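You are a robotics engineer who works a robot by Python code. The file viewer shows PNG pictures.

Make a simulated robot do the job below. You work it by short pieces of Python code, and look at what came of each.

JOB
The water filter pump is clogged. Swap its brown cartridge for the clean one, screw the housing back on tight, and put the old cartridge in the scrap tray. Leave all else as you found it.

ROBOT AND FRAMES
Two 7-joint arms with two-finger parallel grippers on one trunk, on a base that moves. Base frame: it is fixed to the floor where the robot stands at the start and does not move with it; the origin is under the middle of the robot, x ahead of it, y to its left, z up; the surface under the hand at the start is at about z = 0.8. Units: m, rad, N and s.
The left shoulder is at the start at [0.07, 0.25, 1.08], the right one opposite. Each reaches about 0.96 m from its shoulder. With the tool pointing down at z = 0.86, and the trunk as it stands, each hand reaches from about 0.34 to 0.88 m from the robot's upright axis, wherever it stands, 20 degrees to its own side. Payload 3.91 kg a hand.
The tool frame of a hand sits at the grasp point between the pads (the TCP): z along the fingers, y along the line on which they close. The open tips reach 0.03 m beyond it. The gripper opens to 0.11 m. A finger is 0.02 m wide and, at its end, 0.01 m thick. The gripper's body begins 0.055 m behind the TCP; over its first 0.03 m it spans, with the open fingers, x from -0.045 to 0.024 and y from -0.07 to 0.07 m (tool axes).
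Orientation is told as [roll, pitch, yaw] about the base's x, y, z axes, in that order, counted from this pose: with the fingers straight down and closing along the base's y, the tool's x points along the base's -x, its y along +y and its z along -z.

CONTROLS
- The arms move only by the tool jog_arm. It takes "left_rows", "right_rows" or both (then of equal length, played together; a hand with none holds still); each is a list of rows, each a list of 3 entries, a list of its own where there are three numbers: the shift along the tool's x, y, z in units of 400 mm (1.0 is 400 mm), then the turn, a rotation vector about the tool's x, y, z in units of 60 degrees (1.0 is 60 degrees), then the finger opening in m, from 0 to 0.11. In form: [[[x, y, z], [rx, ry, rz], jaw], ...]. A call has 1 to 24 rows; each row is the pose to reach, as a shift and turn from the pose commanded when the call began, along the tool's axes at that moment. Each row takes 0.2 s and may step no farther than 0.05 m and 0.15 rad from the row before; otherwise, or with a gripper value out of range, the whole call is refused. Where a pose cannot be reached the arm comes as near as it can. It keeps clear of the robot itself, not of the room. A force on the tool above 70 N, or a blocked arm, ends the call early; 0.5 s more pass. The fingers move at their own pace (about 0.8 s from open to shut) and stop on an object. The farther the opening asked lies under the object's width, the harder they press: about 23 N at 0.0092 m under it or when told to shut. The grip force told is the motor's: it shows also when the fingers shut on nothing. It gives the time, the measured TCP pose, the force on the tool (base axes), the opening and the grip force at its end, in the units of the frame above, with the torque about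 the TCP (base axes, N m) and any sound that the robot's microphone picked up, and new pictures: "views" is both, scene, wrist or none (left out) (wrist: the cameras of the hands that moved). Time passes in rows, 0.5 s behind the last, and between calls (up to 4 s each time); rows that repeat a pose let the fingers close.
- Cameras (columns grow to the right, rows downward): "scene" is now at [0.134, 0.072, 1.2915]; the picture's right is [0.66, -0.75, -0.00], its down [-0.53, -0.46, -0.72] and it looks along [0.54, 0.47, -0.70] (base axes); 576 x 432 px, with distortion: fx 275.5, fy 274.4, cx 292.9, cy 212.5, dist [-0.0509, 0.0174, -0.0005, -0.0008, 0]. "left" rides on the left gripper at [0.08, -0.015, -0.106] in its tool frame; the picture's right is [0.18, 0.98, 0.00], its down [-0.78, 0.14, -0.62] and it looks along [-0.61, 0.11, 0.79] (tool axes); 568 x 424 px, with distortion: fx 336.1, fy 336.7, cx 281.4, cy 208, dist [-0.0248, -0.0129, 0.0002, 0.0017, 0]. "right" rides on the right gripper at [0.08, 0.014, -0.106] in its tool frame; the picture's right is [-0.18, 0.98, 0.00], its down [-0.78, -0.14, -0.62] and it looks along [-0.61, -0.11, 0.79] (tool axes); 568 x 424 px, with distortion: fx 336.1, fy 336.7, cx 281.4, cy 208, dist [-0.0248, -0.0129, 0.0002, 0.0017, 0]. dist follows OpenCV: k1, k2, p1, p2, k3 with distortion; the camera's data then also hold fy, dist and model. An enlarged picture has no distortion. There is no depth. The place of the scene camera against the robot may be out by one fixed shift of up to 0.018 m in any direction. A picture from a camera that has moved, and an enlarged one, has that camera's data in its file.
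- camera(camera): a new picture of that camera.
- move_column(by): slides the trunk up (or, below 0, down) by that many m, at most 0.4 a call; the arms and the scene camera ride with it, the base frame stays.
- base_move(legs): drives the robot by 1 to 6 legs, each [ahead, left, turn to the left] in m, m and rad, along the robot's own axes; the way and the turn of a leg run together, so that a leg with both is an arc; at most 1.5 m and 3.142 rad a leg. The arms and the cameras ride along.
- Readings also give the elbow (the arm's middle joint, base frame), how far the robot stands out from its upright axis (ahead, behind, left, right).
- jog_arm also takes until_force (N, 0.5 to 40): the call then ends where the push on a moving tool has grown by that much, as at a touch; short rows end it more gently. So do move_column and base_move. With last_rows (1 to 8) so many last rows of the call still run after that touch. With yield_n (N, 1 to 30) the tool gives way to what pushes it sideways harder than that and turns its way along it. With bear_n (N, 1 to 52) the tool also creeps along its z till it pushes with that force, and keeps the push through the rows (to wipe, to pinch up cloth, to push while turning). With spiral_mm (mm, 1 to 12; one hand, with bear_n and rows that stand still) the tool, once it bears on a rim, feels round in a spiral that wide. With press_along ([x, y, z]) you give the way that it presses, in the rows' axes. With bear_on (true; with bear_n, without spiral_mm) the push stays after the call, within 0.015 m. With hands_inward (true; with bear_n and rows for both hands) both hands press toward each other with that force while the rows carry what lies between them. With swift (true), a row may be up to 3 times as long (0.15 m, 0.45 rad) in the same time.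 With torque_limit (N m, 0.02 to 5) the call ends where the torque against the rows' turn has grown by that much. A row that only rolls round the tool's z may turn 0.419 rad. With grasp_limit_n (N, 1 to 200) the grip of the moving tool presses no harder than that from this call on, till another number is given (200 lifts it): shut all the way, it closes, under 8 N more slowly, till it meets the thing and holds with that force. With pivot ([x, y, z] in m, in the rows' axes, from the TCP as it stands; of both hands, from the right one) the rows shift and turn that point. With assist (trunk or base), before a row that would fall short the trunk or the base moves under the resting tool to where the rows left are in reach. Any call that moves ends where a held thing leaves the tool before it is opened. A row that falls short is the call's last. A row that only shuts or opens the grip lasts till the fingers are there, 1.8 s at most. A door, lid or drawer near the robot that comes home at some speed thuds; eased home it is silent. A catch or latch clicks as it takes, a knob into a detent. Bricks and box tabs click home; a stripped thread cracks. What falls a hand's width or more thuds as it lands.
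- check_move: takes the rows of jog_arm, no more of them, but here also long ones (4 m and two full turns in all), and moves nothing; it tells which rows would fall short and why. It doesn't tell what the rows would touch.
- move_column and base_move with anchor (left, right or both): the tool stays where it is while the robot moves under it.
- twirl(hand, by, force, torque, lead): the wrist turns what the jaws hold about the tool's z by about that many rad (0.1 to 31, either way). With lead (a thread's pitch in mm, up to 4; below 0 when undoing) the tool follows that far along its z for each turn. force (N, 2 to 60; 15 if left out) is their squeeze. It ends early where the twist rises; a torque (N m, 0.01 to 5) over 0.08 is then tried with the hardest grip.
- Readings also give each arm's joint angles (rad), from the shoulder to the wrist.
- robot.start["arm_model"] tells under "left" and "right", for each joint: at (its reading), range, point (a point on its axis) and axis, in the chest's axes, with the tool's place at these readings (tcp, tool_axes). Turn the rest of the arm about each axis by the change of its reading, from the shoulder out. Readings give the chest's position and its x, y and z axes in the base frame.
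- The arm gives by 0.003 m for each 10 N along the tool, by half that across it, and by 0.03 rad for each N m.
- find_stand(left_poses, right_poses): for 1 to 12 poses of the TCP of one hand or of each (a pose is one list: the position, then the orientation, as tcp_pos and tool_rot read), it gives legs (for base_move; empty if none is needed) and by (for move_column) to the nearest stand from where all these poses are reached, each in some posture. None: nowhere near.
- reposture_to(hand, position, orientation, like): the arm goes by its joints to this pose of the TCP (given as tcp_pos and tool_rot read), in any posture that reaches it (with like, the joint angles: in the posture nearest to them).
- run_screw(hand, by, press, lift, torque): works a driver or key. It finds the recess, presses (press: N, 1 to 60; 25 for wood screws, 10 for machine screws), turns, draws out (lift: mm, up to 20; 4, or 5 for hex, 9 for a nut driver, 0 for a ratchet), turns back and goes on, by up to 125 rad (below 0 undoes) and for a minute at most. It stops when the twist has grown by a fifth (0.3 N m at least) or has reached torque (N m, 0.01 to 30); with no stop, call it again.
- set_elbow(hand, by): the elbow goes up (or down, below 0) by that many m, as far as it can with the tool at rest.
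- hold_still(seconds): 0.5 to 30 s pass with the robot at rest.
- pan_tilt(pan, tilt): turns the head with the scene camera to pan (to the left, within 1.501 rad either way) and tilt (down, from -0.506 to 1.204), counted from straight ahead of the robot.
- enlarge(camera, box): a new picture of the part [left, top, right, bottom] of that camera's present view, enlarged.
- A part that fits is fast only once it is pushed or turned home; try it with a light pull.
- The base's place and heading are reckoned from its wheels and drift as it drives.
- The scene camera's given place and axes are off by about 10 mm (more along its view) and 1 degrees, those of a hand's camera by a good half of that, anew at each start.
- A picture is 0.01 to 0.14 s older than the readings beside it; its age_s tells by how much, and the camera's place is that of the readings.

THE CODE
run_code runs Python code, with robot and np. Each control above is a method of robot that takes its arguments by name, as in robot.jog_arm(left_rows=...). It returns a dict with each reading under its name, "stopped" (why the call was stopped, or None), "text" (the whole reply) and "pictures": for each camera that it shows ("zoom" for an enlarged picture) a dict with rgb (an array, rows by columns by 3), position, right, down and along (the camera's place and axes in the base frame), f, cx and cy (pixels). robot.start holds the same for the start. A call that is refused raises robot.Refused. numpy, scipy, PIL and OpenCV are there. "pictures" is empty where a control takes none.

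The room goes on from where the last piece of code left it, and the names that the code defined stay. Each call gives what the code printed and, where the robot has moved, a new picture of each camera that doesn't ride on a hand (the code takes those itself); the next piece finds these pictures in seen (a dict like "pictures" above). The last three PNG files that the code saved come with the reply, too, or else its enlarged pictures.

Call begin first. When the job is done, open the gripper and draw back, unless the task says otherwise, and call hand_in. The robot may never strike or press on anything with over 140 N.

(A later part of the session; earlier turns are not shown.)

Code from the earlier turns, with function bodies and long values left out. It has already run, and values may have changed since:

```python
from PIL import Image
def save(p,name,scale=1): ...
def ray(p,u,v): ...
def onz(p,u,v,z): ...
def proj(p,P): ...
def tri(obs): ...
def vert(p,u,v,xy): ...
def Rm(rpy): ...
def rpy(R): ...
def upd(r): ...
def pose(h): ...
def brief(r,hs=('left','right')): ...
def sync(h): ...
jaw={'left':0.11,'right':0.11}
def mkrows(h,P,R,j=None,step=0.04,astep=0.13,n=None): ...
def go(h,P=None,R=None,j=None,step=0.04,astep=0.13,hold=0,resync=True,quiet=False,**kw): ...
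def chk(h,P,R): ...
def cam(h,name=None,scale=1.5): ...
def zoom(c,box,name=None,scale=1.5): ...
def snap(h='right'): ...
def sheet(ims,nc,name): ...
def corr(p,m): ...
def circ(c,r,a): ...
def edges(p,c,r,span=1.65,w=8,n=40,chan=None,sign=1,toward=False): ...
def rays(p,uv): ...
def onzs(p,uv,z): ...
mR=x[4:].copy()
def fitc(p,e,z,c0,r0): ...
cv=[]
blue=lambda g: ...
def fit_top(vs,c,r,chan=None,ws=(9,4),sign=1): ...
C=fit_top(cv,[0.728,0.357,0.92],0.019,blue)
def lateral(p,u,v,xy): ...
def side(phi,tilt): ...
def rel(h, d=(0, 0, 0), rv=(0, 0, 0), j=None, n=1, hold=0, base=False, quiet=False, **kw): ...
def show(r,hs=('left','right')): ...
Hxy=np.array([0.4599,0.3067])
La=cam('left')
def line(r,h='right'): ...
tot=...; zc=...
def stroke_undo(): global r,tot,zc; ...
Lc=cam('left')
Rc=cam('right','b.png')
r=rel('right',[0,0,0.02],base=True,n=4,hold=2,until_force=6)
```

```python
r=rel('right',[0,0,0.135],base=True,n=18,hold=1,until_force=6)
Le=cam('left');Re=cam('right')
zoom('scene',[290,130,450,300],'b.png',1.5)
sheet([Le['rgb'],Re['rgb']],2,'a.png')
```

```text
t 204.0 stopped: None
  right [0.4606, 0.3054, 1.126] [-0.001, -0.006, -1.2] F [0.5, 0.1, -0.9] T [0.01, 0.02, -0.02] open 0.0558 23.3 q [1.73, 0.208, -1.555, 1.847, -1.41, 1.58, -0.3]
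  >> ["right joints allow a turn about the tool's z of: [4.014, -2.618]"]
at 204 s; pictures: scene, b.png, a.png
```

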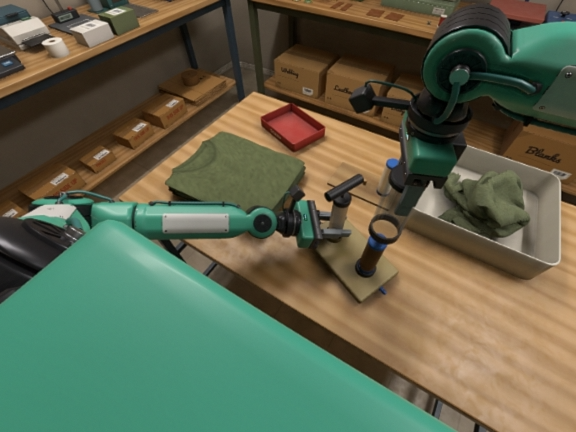

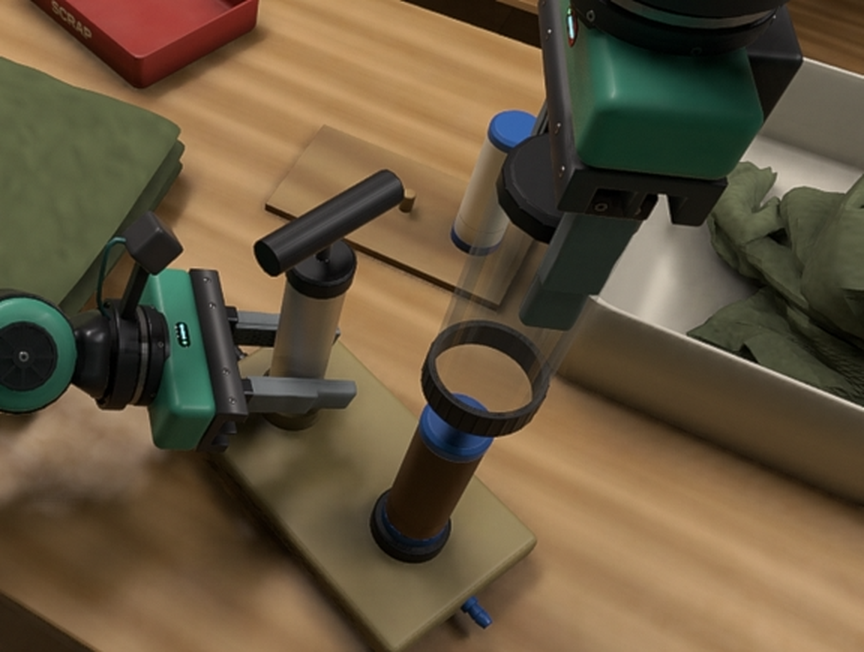

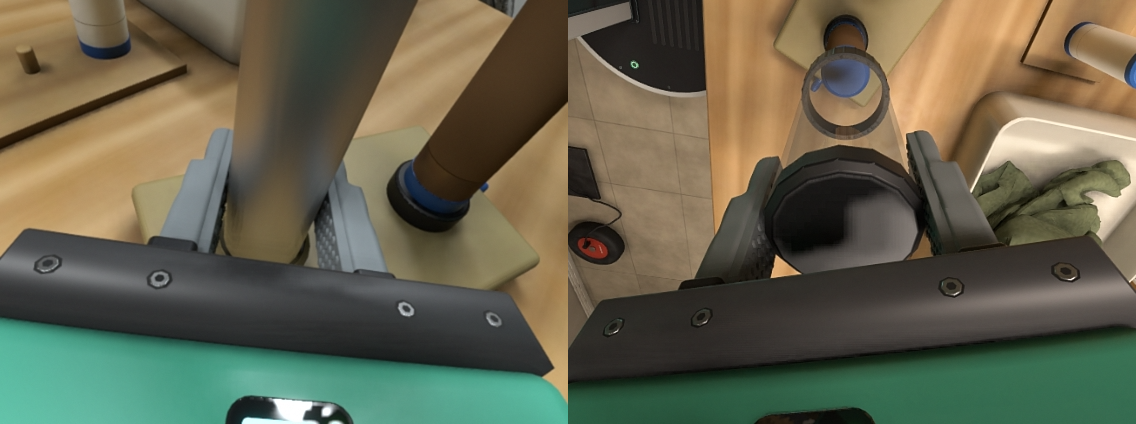

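```python
Rold_left=Le
HP=np.array([0.54,0.03])
r=go('right',[*HP,1.126],Rm([0,0,-1.2]),step=0.025,hold=1)
r=go('right',[*HP,0.965],Rm([0,0,-1.2]),step=0.025,hold=2)
r=rel('right',[0,0,-0.04],base=True,n=20,until_force=3)
Rf=cam('right','a.png')
```

```text
t 206.8 stopped: None
  right [0.5414, 0.0319, 1.1245] [-0.002, 0.0, -1.191] F [0.7, 0.2, -1.5] T [0.0, -0.01, 0.01] open 0.0558 23.0 q [1.696, 0.843, -1.552, 1.932, -1.456, 1.648, -0.853]
  >> ["right joints allow a turn about the tool's z of: [3.84, -2.094]"]
t 208.8 stopped: None
  right [0.5383, 0.0311, 0.9646] [0.002, 0.007, -1.2] F [0.5, -1.6, -1.3] T [0.0, 0.01, -0.02] open 0.0558 23.5 q [1.471, 0.843, -1.695, 1.923, -1.702, 1.4, -0.843]
  >> ["right joints allow a turn about the tool's z of: [3.84, -2.094]"]
t 213.0 stopped: stopped in row 19 (right hand): the force on the tool changed by as much as was asked; the commanded pose now lies on the row's line, as far along as the tool got
  right [0.5396, 0.0301, 0.9337] [0.001, 0.007, -1.2] F [-0.2, 0.4, -0.5] T [0.01, 0.02, 0.01] open 0.0558 23.6 q [1.421, 0.831, -1.714, 1.894, -1.749, 1.356, -0.85]
  >> ["right joints allow a turn about the tool's z of: [3.84, -2.094]", "stopped in row 19 (right hand): the force on the tool changed by as much as was asked; the commanded pose now lies on the row's line, as far along as the tool got"]
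at 213 s; pictures: scene, a.png
```

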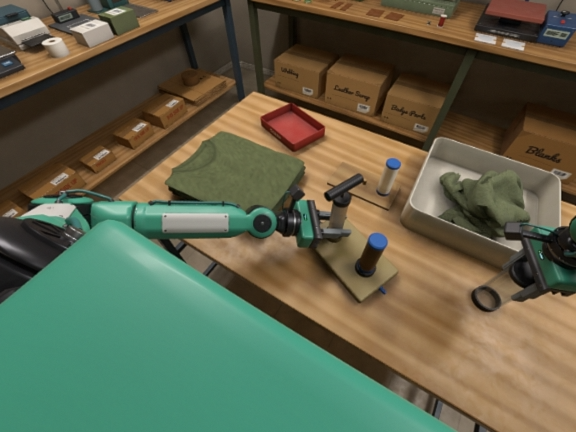

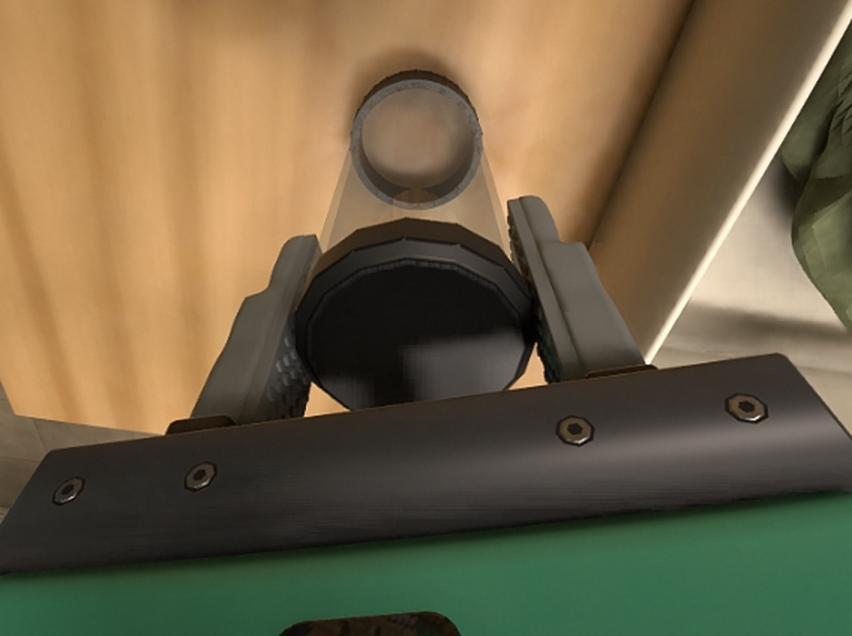

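```python
HPpose=pose('right')
r=rel('right',j=0.08,hold=4)
Rg=cam('right')
r=rel('right',[0,0,0.13],base=True,n=7,hold=1)
Rg2=corr(snap(),mR)
ov=[]
for yaw in (-1.2,-2.4,-3.4,-0.4):
    r=go('right',[*Hxy,1.065],Rm([0,0,yaw]),hold=2,quiet=True)
    ov.append(corr(snap(),mR))
O=fit_top(ov,[*Hxy,0.95],0.0195,blue)
sheet([Rg['rgb'][:300],Rg2['rgb'][:300]]+[v['rgb'][:300] for v in ov],3,'a.png')
```

```text
t 214.4 stopped: None
  right [0.5393, 0.0287, 0.9332] [0.001, 0.007, -1.2] F [-0.4, 0.6, 0.6] T [0.0, -0.01, 0.01] open 0.0803 0.1 q [1.421, 0.833, -1.714, 1.895, -1.749, 1.358, -0.85]
  >> ["right joints allow a turn about the tool's z of: [3.84, -2.094]"]
t 216.4 stopped: None
  right [0.5398, 0.0295, 1.0646] [0.001, 0.007, -1.2] F [0.5, -1.4, 0.4] T [0.01, 0.01, -0.01] open 0.0803 0.1 q [1.609, 0.859, -1.604, 1.951, -1.546, 1.552, -0.846]
  >> ["right joints allow a turn about the tool's z of: [3.84, -2.094]"]
fit [0.4602 0.3064 0.9533 0.0197] [37, 38, 40, 40]
    [0.4602 0.3063 0.0196]
    [0.4593 0.3069 0.0197]
    [0.4607 0.306  0.0197]
    [0.4604 0.3066 0.0197]
at 229 s; pictures: scene, a.png
```

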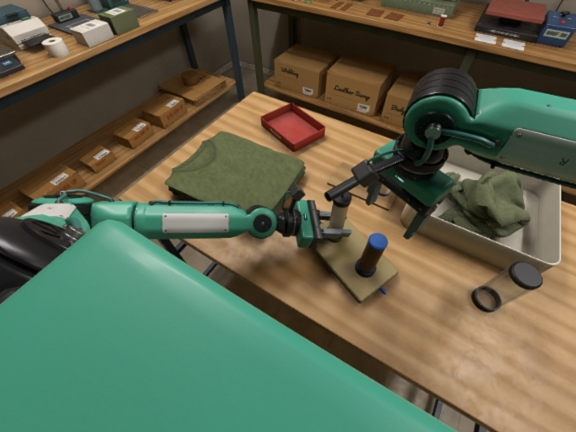

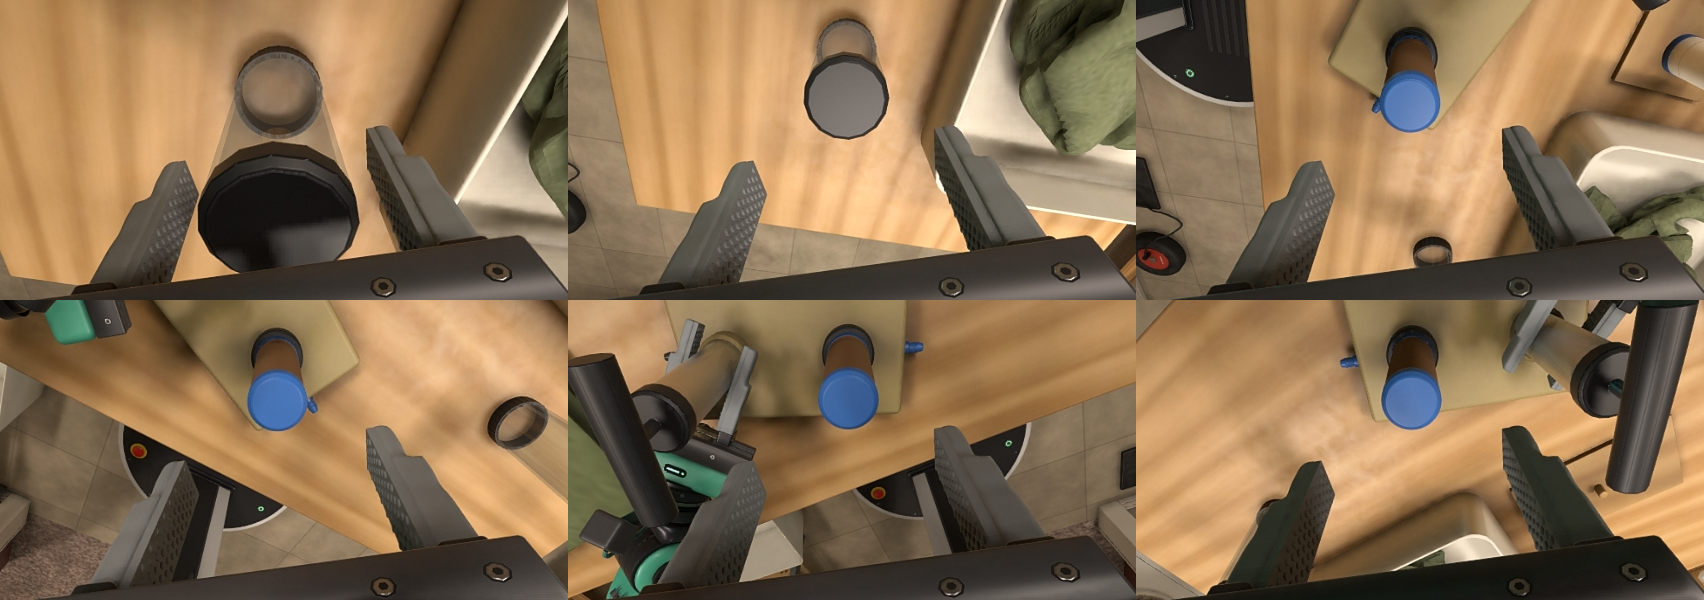

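```python
Oxy=np.array([0.4601,0.3066]);YC=0.5
r=go('right',[*Oxy,1.01],Rm([0,0,YC]),j=0.062,hold=2)
r=go('right',[*Oxy,0.936],Rm([0,0,YC]),hold=2,until_force=5)
Ro=cam('right','a.png')
```

```text
t 230.9 stopped: None
  right [0.4594, 0.3079, 1.0089] [-0.005, 0.007, 0.504] F [0.0, 0.8, 0.4] T [-0.01, -0.02, -0.02] open 0.0621 0.0 q [1.525, 0.201, -1.653, 1.85, -1.641, 1.503, -1.988]
  >> ["right joints allow a turn about the tool's z of: [5.061, -0.873]"]
t 234.4 stopped: None
  right [0.4607, 0.3068, 0.9368] [0.001, -0.002, 0.501] F [-0.1, -0.4, 0.1] T [-0.01, 0.0, -0.01] open 0.0621 0.1 q [1.424, 0.194, -1.74, 1.808, -1.763, 1.412, -1.998]
  >> ["right joints allow a turn about the tool's z of: [5.236, -0.873]"]
at 234 s; pictures: scene, a.png
```

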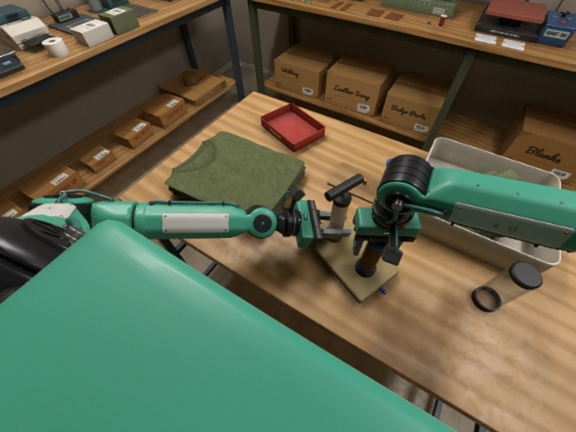

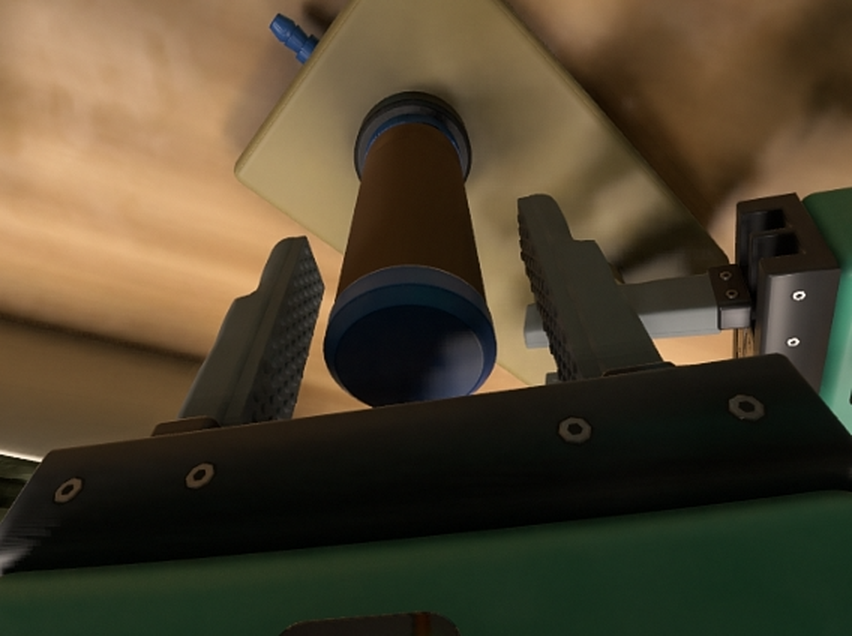

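```python
r=rel('right',[0,-0.0006,0],j=0.046,hold=2)
r=rel('right',j=0.0,hold=4)
Ro=cam('right');Opose=pose('right');Lo=cam('left')
tot=0;zc=0
for i in range(12):
    r=rel('right',[0,0,0.002],base=True,hold=2,quiet=True);zc+=0.002;line(r)
    if r['stopped'] or np.linalg.norm(r['right_contact_force'])>18: break
Lo2=cam('left');Ro2=cam('right')
sheet([Lo['rgb'],Lo2['rgb'],Ro['rgb'],Ro2['rgb']],2,'a.png')
```

```text
t 235.4 stopped: None
  right [0.4603, 0.3062, 0.9374] [0.002, 0.002, 0.49] F [0.1, 0.2, -0.2] T [-0.04, -0.02, 0.02] open 0.046 0.0 q [1.424, 0.197, -1.738, 1.81, -1.761, 1.414, -1.991]
  >> ["right joints allow a turn about the tool's z of: [5.236, -0.873]"]
t 236.8 stopped: None
  right [0.4603, 0.3061, 0.9376] [-0.002, -0.005, 0.49] F [0.8, 1.0, 2.8] T [0.0, -0.08, 0.01] open 0.0383 22.9 q [1.426, 0.197, -1.74, 1.813, -1.766, 1.414, -1.988]
  >> ["right joints allow a turn about the tool's z of: [5.236, -0.873]"]
tot   0.00 zc   2.0 [0.4602, 0.3061, 0.9374] [-0.001, -0.004, 0.49] F [-0.8, 0.0, -1.6] T [0.01, -0.01, -0.04] op 0.0383 q7 -1.99 LF [0.0, -2.4, 0.8] None []
tot   0.00 zc   4.0 [0.461, 0.3065, 0.941] [0.001, -0.003, 0.49] F [0.2, 0.8, -1.1] T [0.08, 0.02, 0.01] op 0.0383 q7 -1.99 LF [-1.1, -2.0, 0.6] None []
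tot   0.00 zc   6.0 [0.4603, 0.3073, 0.942] [-0.001, -0.003, 0.49] F [1.1, 0.5, -1.8] T [0.07, 0.01, -0.01] op 0.0381 q7 -1.986 LF [-1.2, -1.0, 1.0] None []
tot   0.00 zc   8.0 [0.4616, 0.3063, 0.9439] [0.002, -0.003, 0.49] F [-0.3, 0.4, -1.8] T [0.09, 0.06, -0.04] op 0.0381 q7 -1.99 LF [-0.6, -2.2, 0.8] None []
tot   0.00 zc  10.0 [0.4604, 0.3066, 0.9462] [-0.001, -0.002, 0.49] F [-0.5, 0.9, -1.7] T [-0.02, 0.03, 0.04] op 0.0381 q7 -1.988 LF [-0.2, -1.2, 0.1] None []
tot   0.00 zc  12.0 [0.4599, 0.3056, 0.9485] [-0.001, -0.003, 0.49] F [-0.1, 0.2, -2.1] T [0.03, -0.01, 0.01] op 0.038 q7 -1.986 LF [-1.8, -0.2, 0.5] None []
tot   0.00 zc  14.0 [0.4607, 0.3063, 0.9495] [0.002, -0.003, 0.49] F [0.0, 0.7, -2.2] T [0.14, -0.01, 0.0] op 0.038 q7 -1.988 LF [-0.6, -0.8, 1.4] None []
tot   0.00 zc  16.0 [0.4601, 0.3065, 0.9521] [0.005, -0.003, 0.491] F [-1.6, 1.3, -1.8] T [0.18, 0.11, 0.02] op 0.038 q7 -1.99 LF [-1.0, -1.1, 0.2] None []
tot   0.00 zc  18.0 [0.4603, 0.3059, 0.954] [0.001, -0.004, 0.49] F [0.7, 1.1, -3.0] T [0.05, -0.03, -0.02] op 0.038 q7 -1.986 LF [0.3, -1.7, 2.3] None []
tot   0.00 zc  20.0 [0.4605, 0.3051, 0.9567] [0.002, -0.003, 0.49] F [-0.4, 1.4, -1.8] T [0.14, 0.09, 0.0] op 0.038 q7 -1.99 LF [-0.5, -2.1, 0.7] None []
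tot   0.00 zc  22.0 [0.4606, 0.3059, 0.9586] [-0.001, -0.003, 0.49] F [-0.4, 1.3, -2.1] T [0.0, -0.01, 0.0] op 0.038 q7 -1.984 LF [-0.3, 0.1, 1.0] None []
tot   0.00 zc  24.0 [0.4601, 0.3057, 0.961] [-0.001, -0.003, 0.49] F [-0.3, 0.2, -2.0] T [-0.01, -0.01, 0.02] op 0.038 q7 -1.988 LF [-0.5, -0.4, 0.2] None []
at 245 s; pictures: scene, a.png
```

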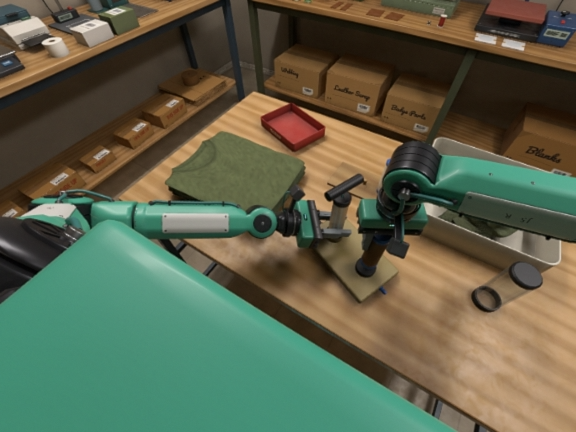

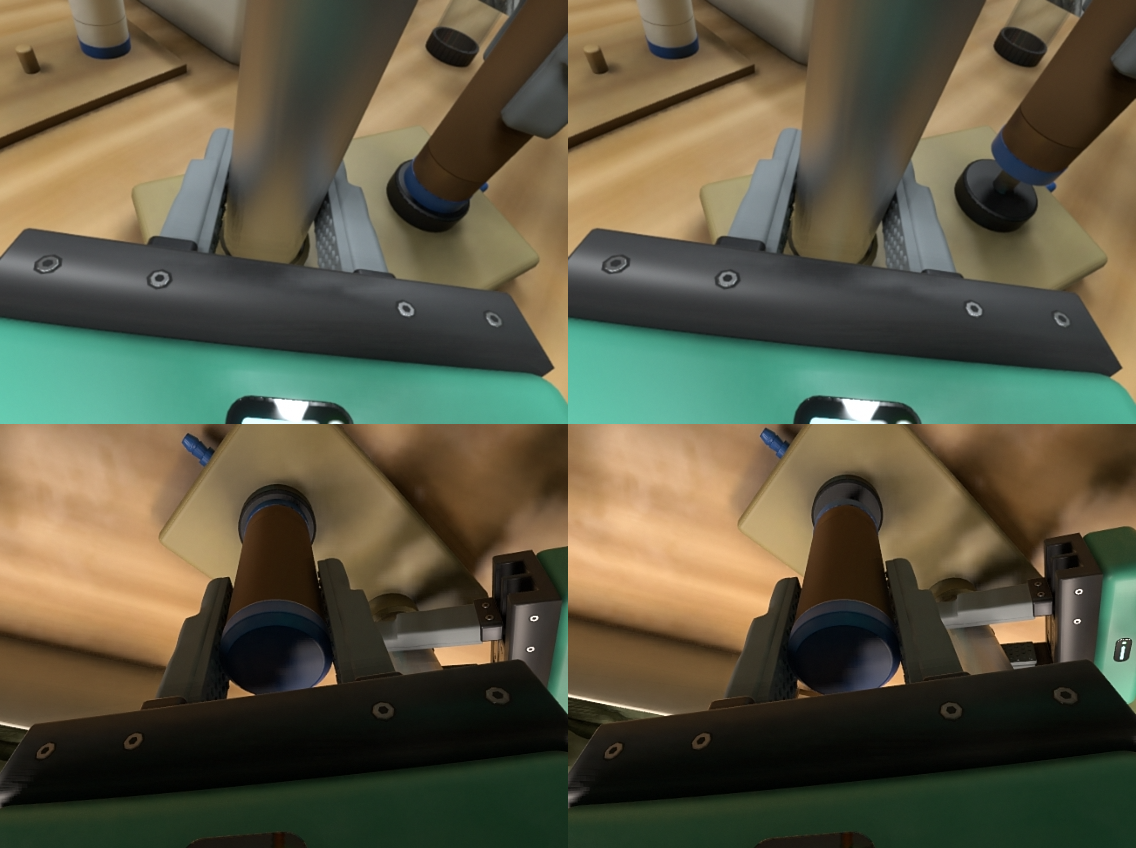

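```python
r=rel('right',[0,0,0.02],base=True,n=4,hold=1,until_force=5)
Lo3=cam('left');Opose3=pose('right');Ro3=cam('right')
r=rel('right',[0,0,0.04],base=True,n=4,hold=1,until_force=5)
Lspig=cam('left');zoom('left',[360,110,520,250],'a.png',1.5)
OP=np.array([0.42,0.13])
r=go('right',[*OP,1.02],Rm([0,0,YC]),step=0.025,hold=1)
r=go('right',[*OP,0.925],Rm([0,0,YC]),step=0.025,hold=2)
r=rel('right',[0,0,-0.04],base=True,n=20,until_force=3)
Rf=cam('right','b.png')
```

```text
t 246.5 stopped: None
  right [0.4602, 0.305, 0.9814] [-0.001, -0.003, 0.49] F [0.4, -0.2, -1.4] T [-0.01, 0.02, 0.02] open 0.038 22.6 q [1.485, 0.208, -1.684, 1.845, -1.695, 1.464, -1.983]
  >> ["right joints allow a turn about the tool's z of: [5.061, -0.873]"]
t 248.7 stopped: None
  right [0.4607, 0.3023, 1.0201] [-0.001, -0.003, 0.49] F [0.1, 0.1, -1.8] T [-0.03, 0.01, 0.01] open 0.038 23.2 q [1.543, 0.215, -1.644, 1.864, -1.627, 1.501, -1.979]
  >> ["right joints allow a turn about the tool's z of: [5.061, -0.873]"]
t 250.6 stopped: None
  right [0.4202, 0.1344, 1.0189] [0.001, -0.006, 0.498] F [0.2, -0.4, -1.9] T [-0.01, 0.02, 0.01] open 0.038 22.9 q [1.55, 0.677, -1.672, 2.244, -1.663, 1.485, -2.068]
  >> ["right joints allow a turn about the tool's z of: [5.061, -0.873]"]
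t 251.9 stopped: None
  right [0.4196, 0.129, 0.926] [0.002, 0.004, 0.509] F [-0.4, 0.1, -1.3] T [-0.01, 0.03, -0.04] open 0.038 22.3 q [1.393, 0.667, -1.785, 2.178, -1.874, 1.391, -2.094]
  >> ["right joints allow a turn about the tool's z of: [5.411, -0.873]"]
t 255.8 stopped: stopped in row 17 (right hand): the force on the tool changed by as much as was asked; the commanded pose now lies on the row's line, as far along as the tool got
  right [0.4196, 0.1295, 0.8972] [0.002, 0.004, 0.509] F [0.9, -0.3, -0.1] T [-0.03, 0.01, -0.01] open 0.038 22.9 q [1.358, 0.658, -1.82, 2.147, -1.925, 1.354, -2.1]
  >> ["right joints allow a turn about the tool's z of: [5.411, -0.873]", "stopped in row 17 (right hand): the force on the tool changed by as much as was asked; the commanded pose now lies on the row's line, as far along as the tool got"]
at 256 s; pictures: scene, a.png, b.png
```

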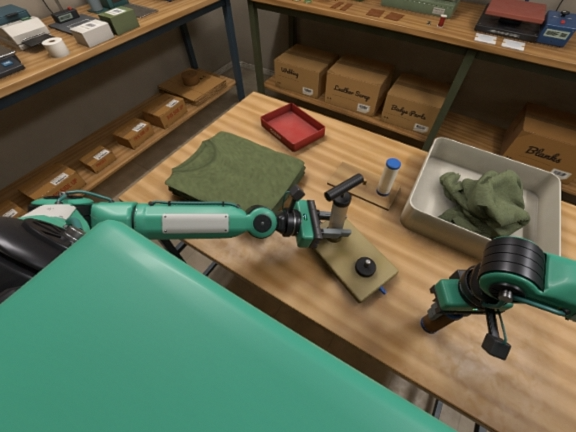

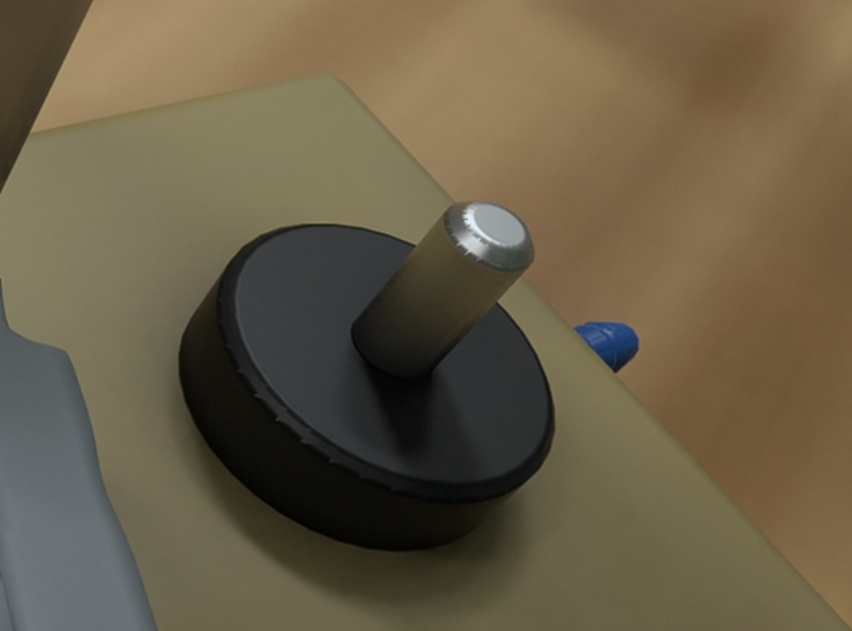

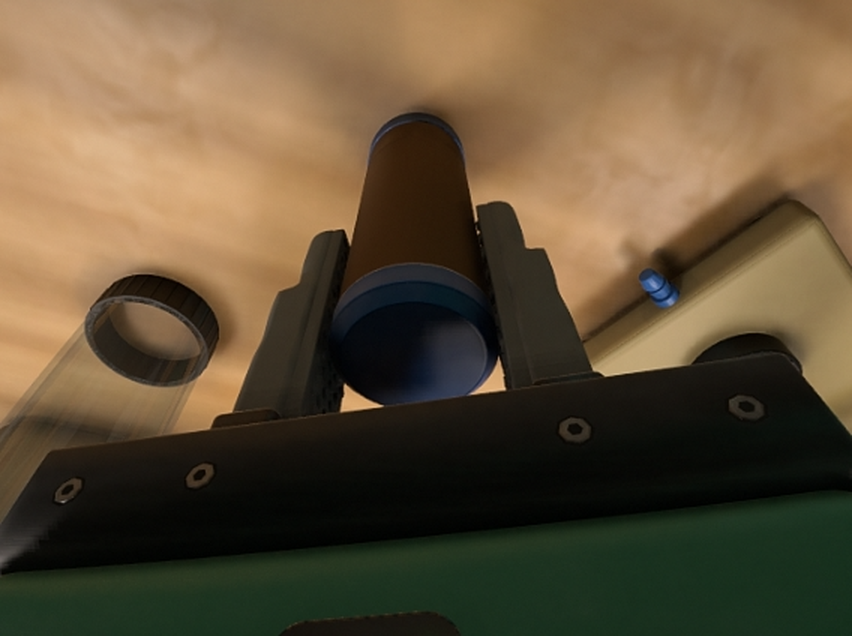

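```python
OPpose=pose('right')
r=rel('right',j=0.044,hold=3)
r=rel('right',j=0.065,hold=2)
r=rel('right',[0,0,0.16],base=True,n=8,hold=1)
Rg3=corr(snap(),mR);save(Rg3,'a.png')
chk('right',[C[0],C[1],0.907],Rm([0,0,YC]))
chk('right',[C[0],C[1],0.907],Rm([0,0,0.3]))
```

```text
t 257.0 stopped: None
  right [0.4192, 0.1279, 0.8985] [0.002, 0.004, 0.509] F [-1.2, 0.1, 0.6] T [0.04, -0.01, 0.0] open 0.0441 0.1 q [1.358, 0.66, -1.82, 2.149, -1.925, 1.356, -2.098]
  >> ["right joints allow a turn about the tool's z of: [5.411, -0.873]"]
t 258.0 stopped: None
  right [0.4197, 0.1282, 0.8981] [-0.001, 0.006, 0.507] F [-0.5, -0.9, -0.6] T [0.02, -0.01, 0.03] open 0.0654 0.2 q [1.358, 0.658, -1.82, 2.147, -1.923, 1.356, -2.1]
  >> ["right joints allow a turn about the tool's z of: [5.411, -0.873]"]
t 260.2 stopped: None
  right [0.4201, 0.1282, 1.0553] [-0.001, 0.006, 0.507] F [-0.5, -0.7, 0.0] T [0.02, 0.0, 0.01] open 0.0654 0.2 q [1.606, 0.693, -1.614, 2.248, -1.56, 1.539, -2.093]
  >> ["right joints allow a turn about the tool's z of: [5.061, -0.873]"]
every row is in reach
every row is in reach
at 260 s; pictures: scene, a.png
```

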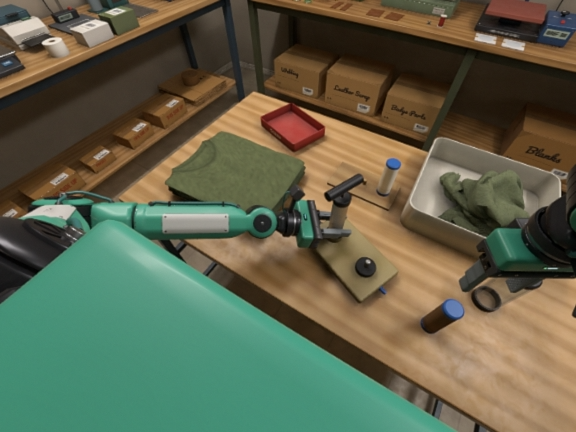

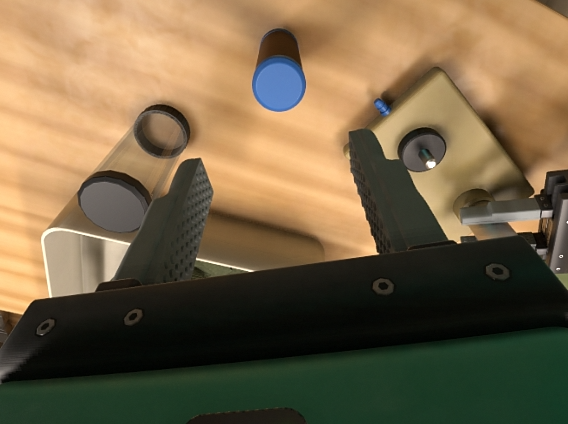

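```python
jaw['right']=0.062
r=go('right',[C[0],C[1],1.04],Rm([0,0,-1.3]),hold=2)
c2=[corr(snap(),mR)]
r=go('right',[C[0],C[1],0.99],Rm([0,0,-0.4]),hold=2,quiet=True);c2.append(corr(snap(),mR))
r=go('right',[C[0],C[1],0.99],Rm([0,0,YC]),hold=2);c2.append(corr(snap(),mR))
C2=fit_top(cv[1:]+c2,C[:3],C[3],blue,ws=(6,4))
r=go('right',[C2[0],C2[1],0.9075],Rm([0,0,YC]),hold=2,until_force=5)
Rn=cam('right');sheet([Ro['rgb'],Rn['rgb']],2,'a.png')
```

```text
t 264.0 stopped: None
  right [0.7306, 0.3533, 1.0429] [0.001, 0.005, -1.3] F [-0.3, 0.0, -0.1] T [-0.02, -0.01, -0.02] open 0.0623 0.1 q [1.562, -0.187, -1.609, 0.637, -1.545, 1.534, -1.018]
  >> ["right joints allow a turn about the tool's z of: [4.014, -1.92]"]
t 268.0 stopped: None
  right [0.7334, 0.3554, 0.9905] [-0.001, -0.001, 0.505] F [0.6, 0.4, 0.1] T [0.0, 0.0, -0.03] open 0.0623 0.1 q [1.492, -0.216, -1.641, 0.574, -1.573, 1.475, -2.852]
  >> ["right joints allow a turn about the tool's z of: [5.76, 0.0]"]
fit [0.7313 0.3549 0.9215 0.0199] [40, 40, 40, 40, 40, 40, 40, 40]
    [0.7312 0.3543 0.0197]
    [0.732  0.3551 0.0198]
    [0.731  0.3543 0.0199]
    [0.7316 0.3553 0.0199]
    [0.7315 0.355  0.0198]
    [0.731  0.3539 0.0199]
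    [0.7304 0.3561 0.0197]
    [0.7316 0.3553 0.0198]
t 271.9 stopped: None
  right [0.7295, 0.3541, 0.9068] [0.006, 0.002, 0.495] F [0.2, 0.2, -0.5] T [0.01, 0.04, 0.04] open 0.0623 0.1 q [1.37, -0.278, -1.676, 0.428, -1.602, 1.374, -2.916]
  >> ["right joints allow a turn about the tool's z of: [5.934, 0.0]"]
at 272 s; pictures: scene, a.png
```

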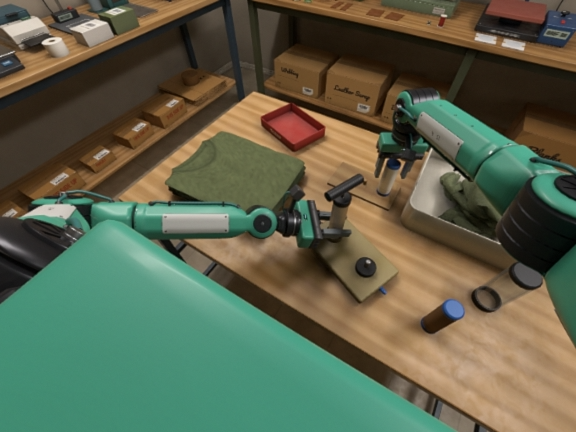

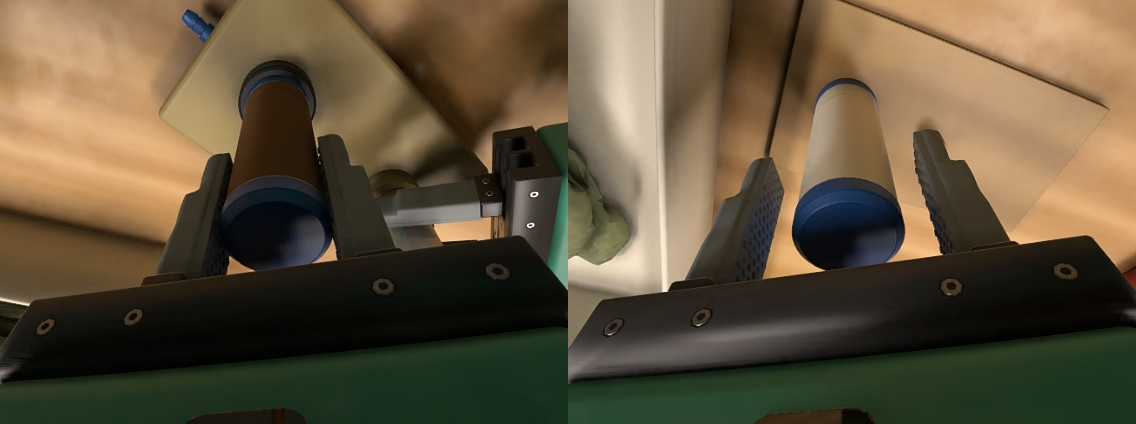

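```python
r=rel('right',[-0.0005,0.0008,0],j=0.046,hold=2)
r=rel('right',j=0.0,hold=4)
Rn=cam('right');Npose=pose('right');Ln=cam('left')
r=rel('right',[0,0,0.03],base=True,n=10,hold=1,until_force=8)
Rn2=cam('right');Ln2=cam('left')
sheet([Rn['rgb'],Rn2['rgb'],Ln['rgb'],Ln2['rgb']],2,'a.png')
```

```text
t 272.9 stopped: None
  right [0.7311, 0.3549, 0.9072] [0.006, 0.004, 0.495] F [-1.3, -0.6, 0.0] T [0.02, 0.02, -0.02] open 0.0462 0.2 q [1.37, -0.286, -1.676, 0.415, -1.6, 1.375, -2.922]
  >> ["right joints allow a turn about the tool's z of: [5.934, 0.0]"]
t 274.3 stopped: None
  right [0.7312, 0.355, 0.9069] [0.006, 0.0, 0.496] F [-0.6, 0.7, 0.7] T [0.02, 0.02, 0.03] open 0.038 22.6 q [1.37, -0.283, -1.676, 0.419, -1.6, 1.372, -2.922]
  >> ["right joints allow a turn about the tool's z of: [5.934, 0.0]"]
t 276.7 stopped: None
  right [0.7309, 0.355, 0.9386] [0.004, 0.002, 0.495] F [-1.1, 0.5, -1.7] T [0.0, -0.03, -0.03] open 0.038 22.7 q [1.417, -0.246, -1.663, 0.506, -1.592, 1.408, -2.876]
  >> ["right joints allow a turn about the tool's z of: [5.76, 0.0]"]
at 277 s; pictures: scene, a.png
```

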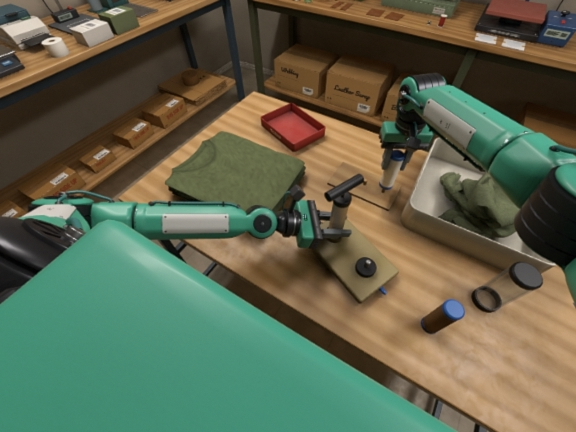

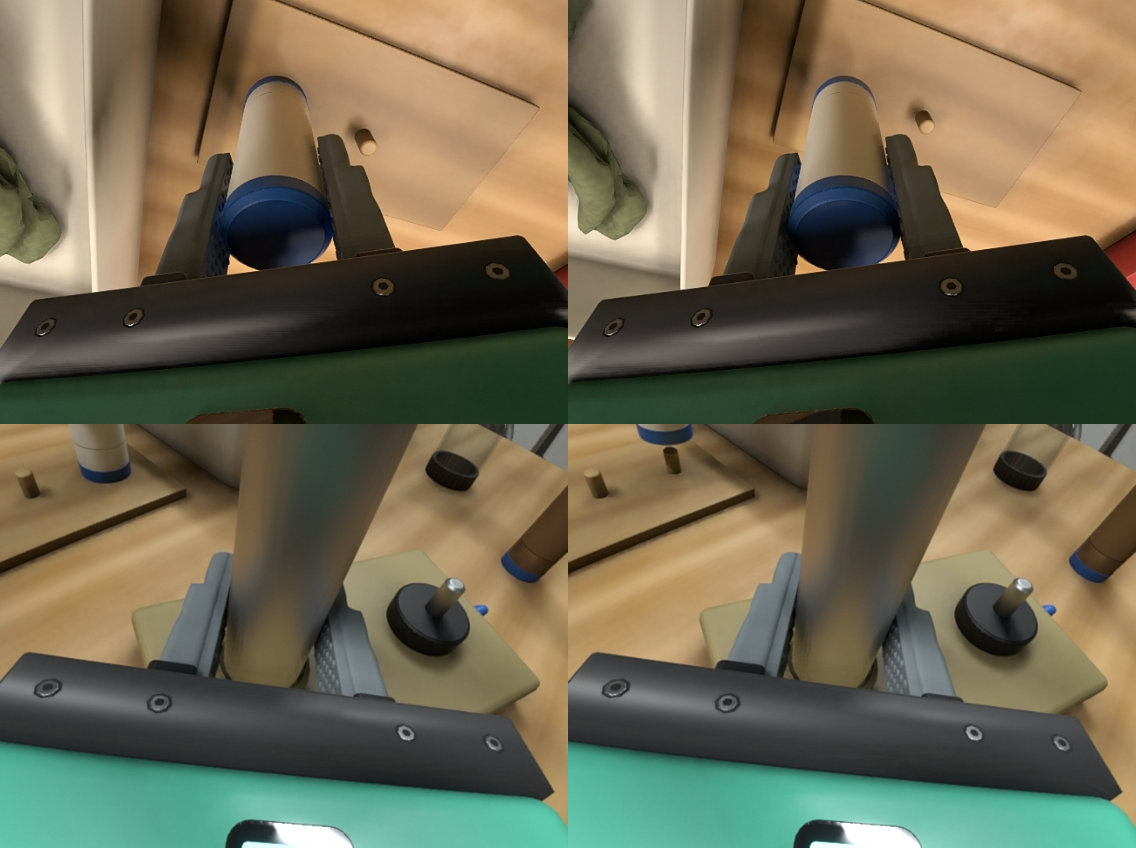

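```python
r=go('right',[0.731,0.355,1.05],Rm([0,0,YC]),step=0.025,quiet=True)
r=go('right',[0.58,0.26,1.05],Rm([0,0,YC]),step=0.025,quiet=True)
r=go('right',[*Oxy,1.03],Rm([0,0,YC]),step=0.02,hold=2)
r=go('right',[*Oxy,0.98],Rm([0,0,YC]),step=0.01,hold=2,until_force=4)
Ln3=cam('left');Rn3=cam('right')
def crop(p,box,s): 
    im=Image.fromarray(p['rgb']).crop(box);return np.asarray(im.resize((im.width*s,im.height*s),Image.BICUBIC))
bl=(370,70,540,250);br=(195,30,365,210)
sheet([crop(Lo3,bl,3),crop(Ln3,bl,3),crop(Lo2,bl,3),crop(Ro3,br,3),crop(Rn3,br,3),crop(Ro2,br,3)],3,'a.png')
print(Opose3)
```

```text
t 282.3 stopped: None
  right [0.4599, 0.3093, 1.0271] [-0.002, -0.001, 0.495] F [-0.1, -0.1, -2.8] T [0.02, -0.03, 0.02] open 0.038 22.8 q [1.567, 0.197, -1.646, 1.852, -1.6, 1.499, -1.979]
  >> ["right joints allow a turn about the tool's z of: [4.887, -0.873]"]
t 285.2 stopped: None
  right [0.4611, 0.3092, 0.9808] [-0.002, -0.001, 0.495] F [0.1, -0.3, -2.1] T [0.01, 0.01, -0.01] open 0.038 22.6 q [1.503, 0.199, -1.705, 1.838, -1.681, 1.445, -1.984]
  >> ["right joints allow a turn about the tool's z of: [5.061, -0.873]"]
(array([0.4602, 0.305 , 0.9814]), array([[-0.8823, -0.4706,  0.0031],
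       [-0.4706,  0.8823,  0.0005],
       [-0.003 , -0.001 , -1.    ]]))
at 285 s; pictures: scene, a.png
```

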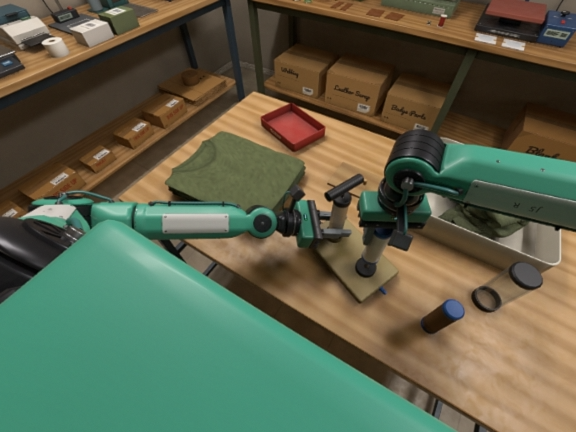

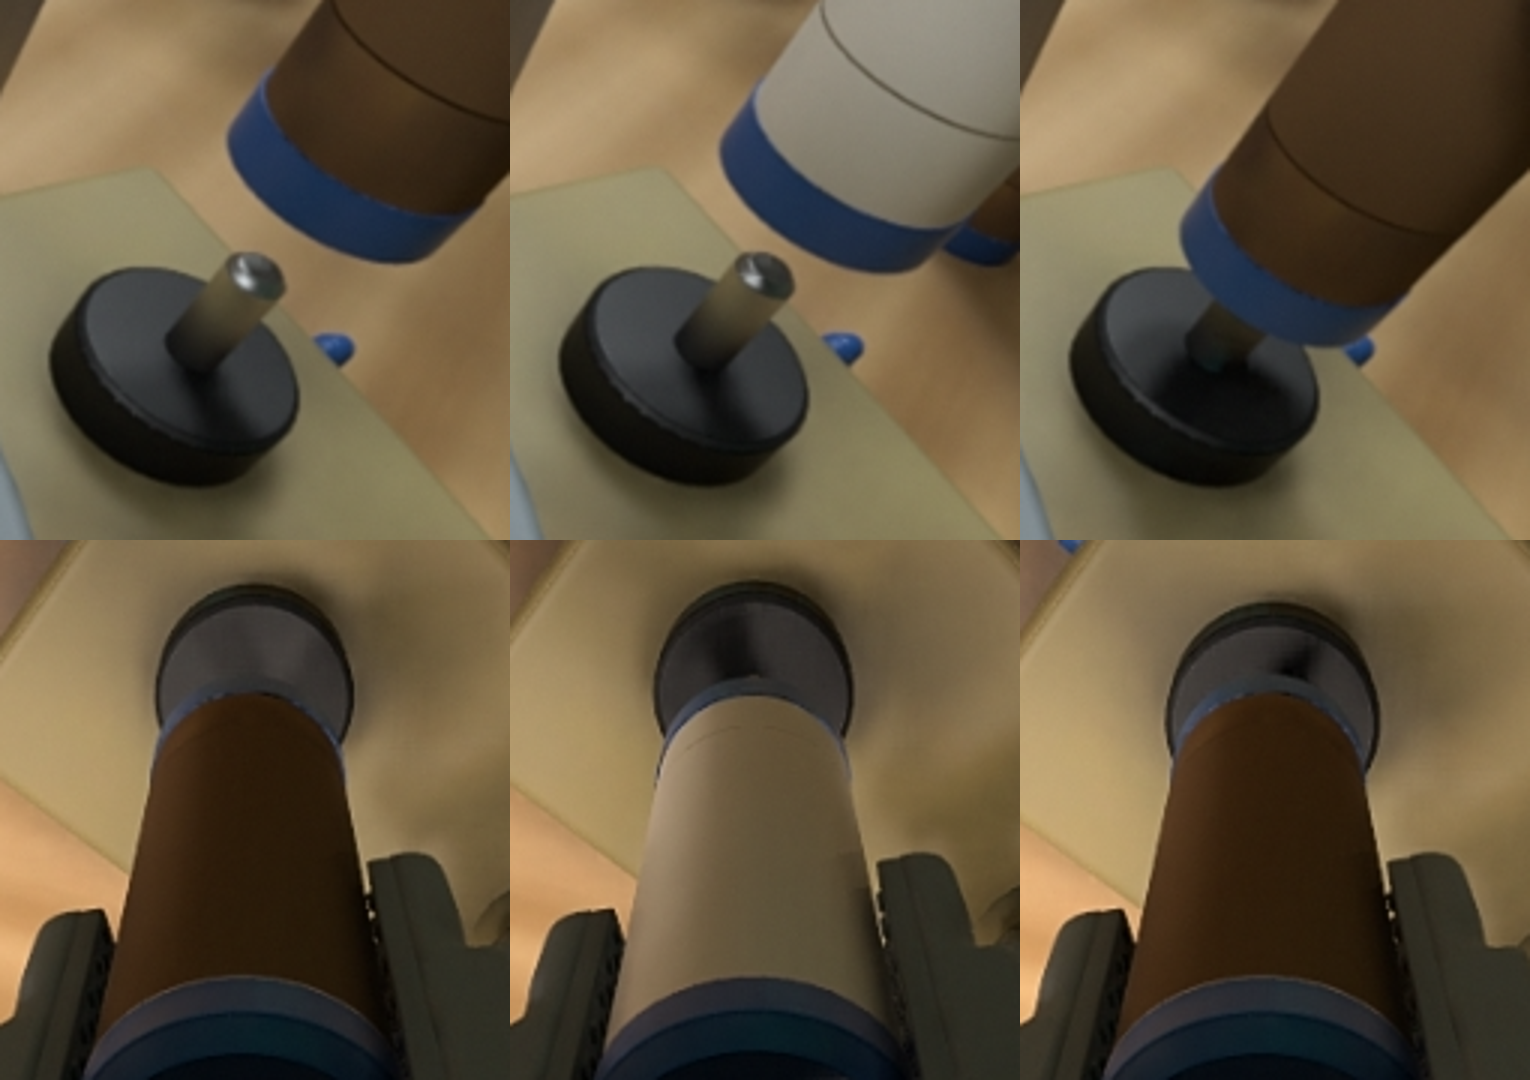

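```python
r=rel('right',[-0.0007,-0.0026,-0.010],base=True,n=4,hold=2,until_force=4)
Ln4=cam('left');Rn4=cam('right')
P=pose('right')[0];e=np.array([0.4603,0.3063])-P[:2];print(e)
r=rel('right',[*(0.6*e),-0.018],base=True,n=12,hold=1,until_force=4)
Ln5=cam('left');Rn5=cam('right')
sheet([crop(Ln4,bl,3),crop(Ln5,bl,3),crop(Lo,bl,3),crop(Rn4,br,3),crop(Rn5,br,3),crop(Ro,br,3)],3,'a.png')
```

```text
t 286.6 stopped: None
  right [0.4601, 0.305, 0.9721] [-0.002, -0.001, 0.495] F [-0.1, 0.4, -2.1] T [0.0, 0.02, -0.02] open 0.038 22.9 q [1.491, 0.204, -1.717, 1.841, -1.696, 1.435, -1.984]
  >> ["right joints allow a turn about the tool's z of: [5.236, -0.873]"]
[0.0002 0.0013]
t 289.4 stopped: None
  right [0.4604, 0.3063, 0.954] [0.005, -0.003, 0.497] F [0.0, 2.2, -0.6] T [0.22, 0.08, 0.01] open 0.038 22.8 q [1.464, 0.202, -1.737, 1.827, -1.724, 1.41, -1.99]
  >> ["right joints allow a turn about the tool's z of: [5.236, -0.873]"]
at 289 s; pictures: scene, a.png
```

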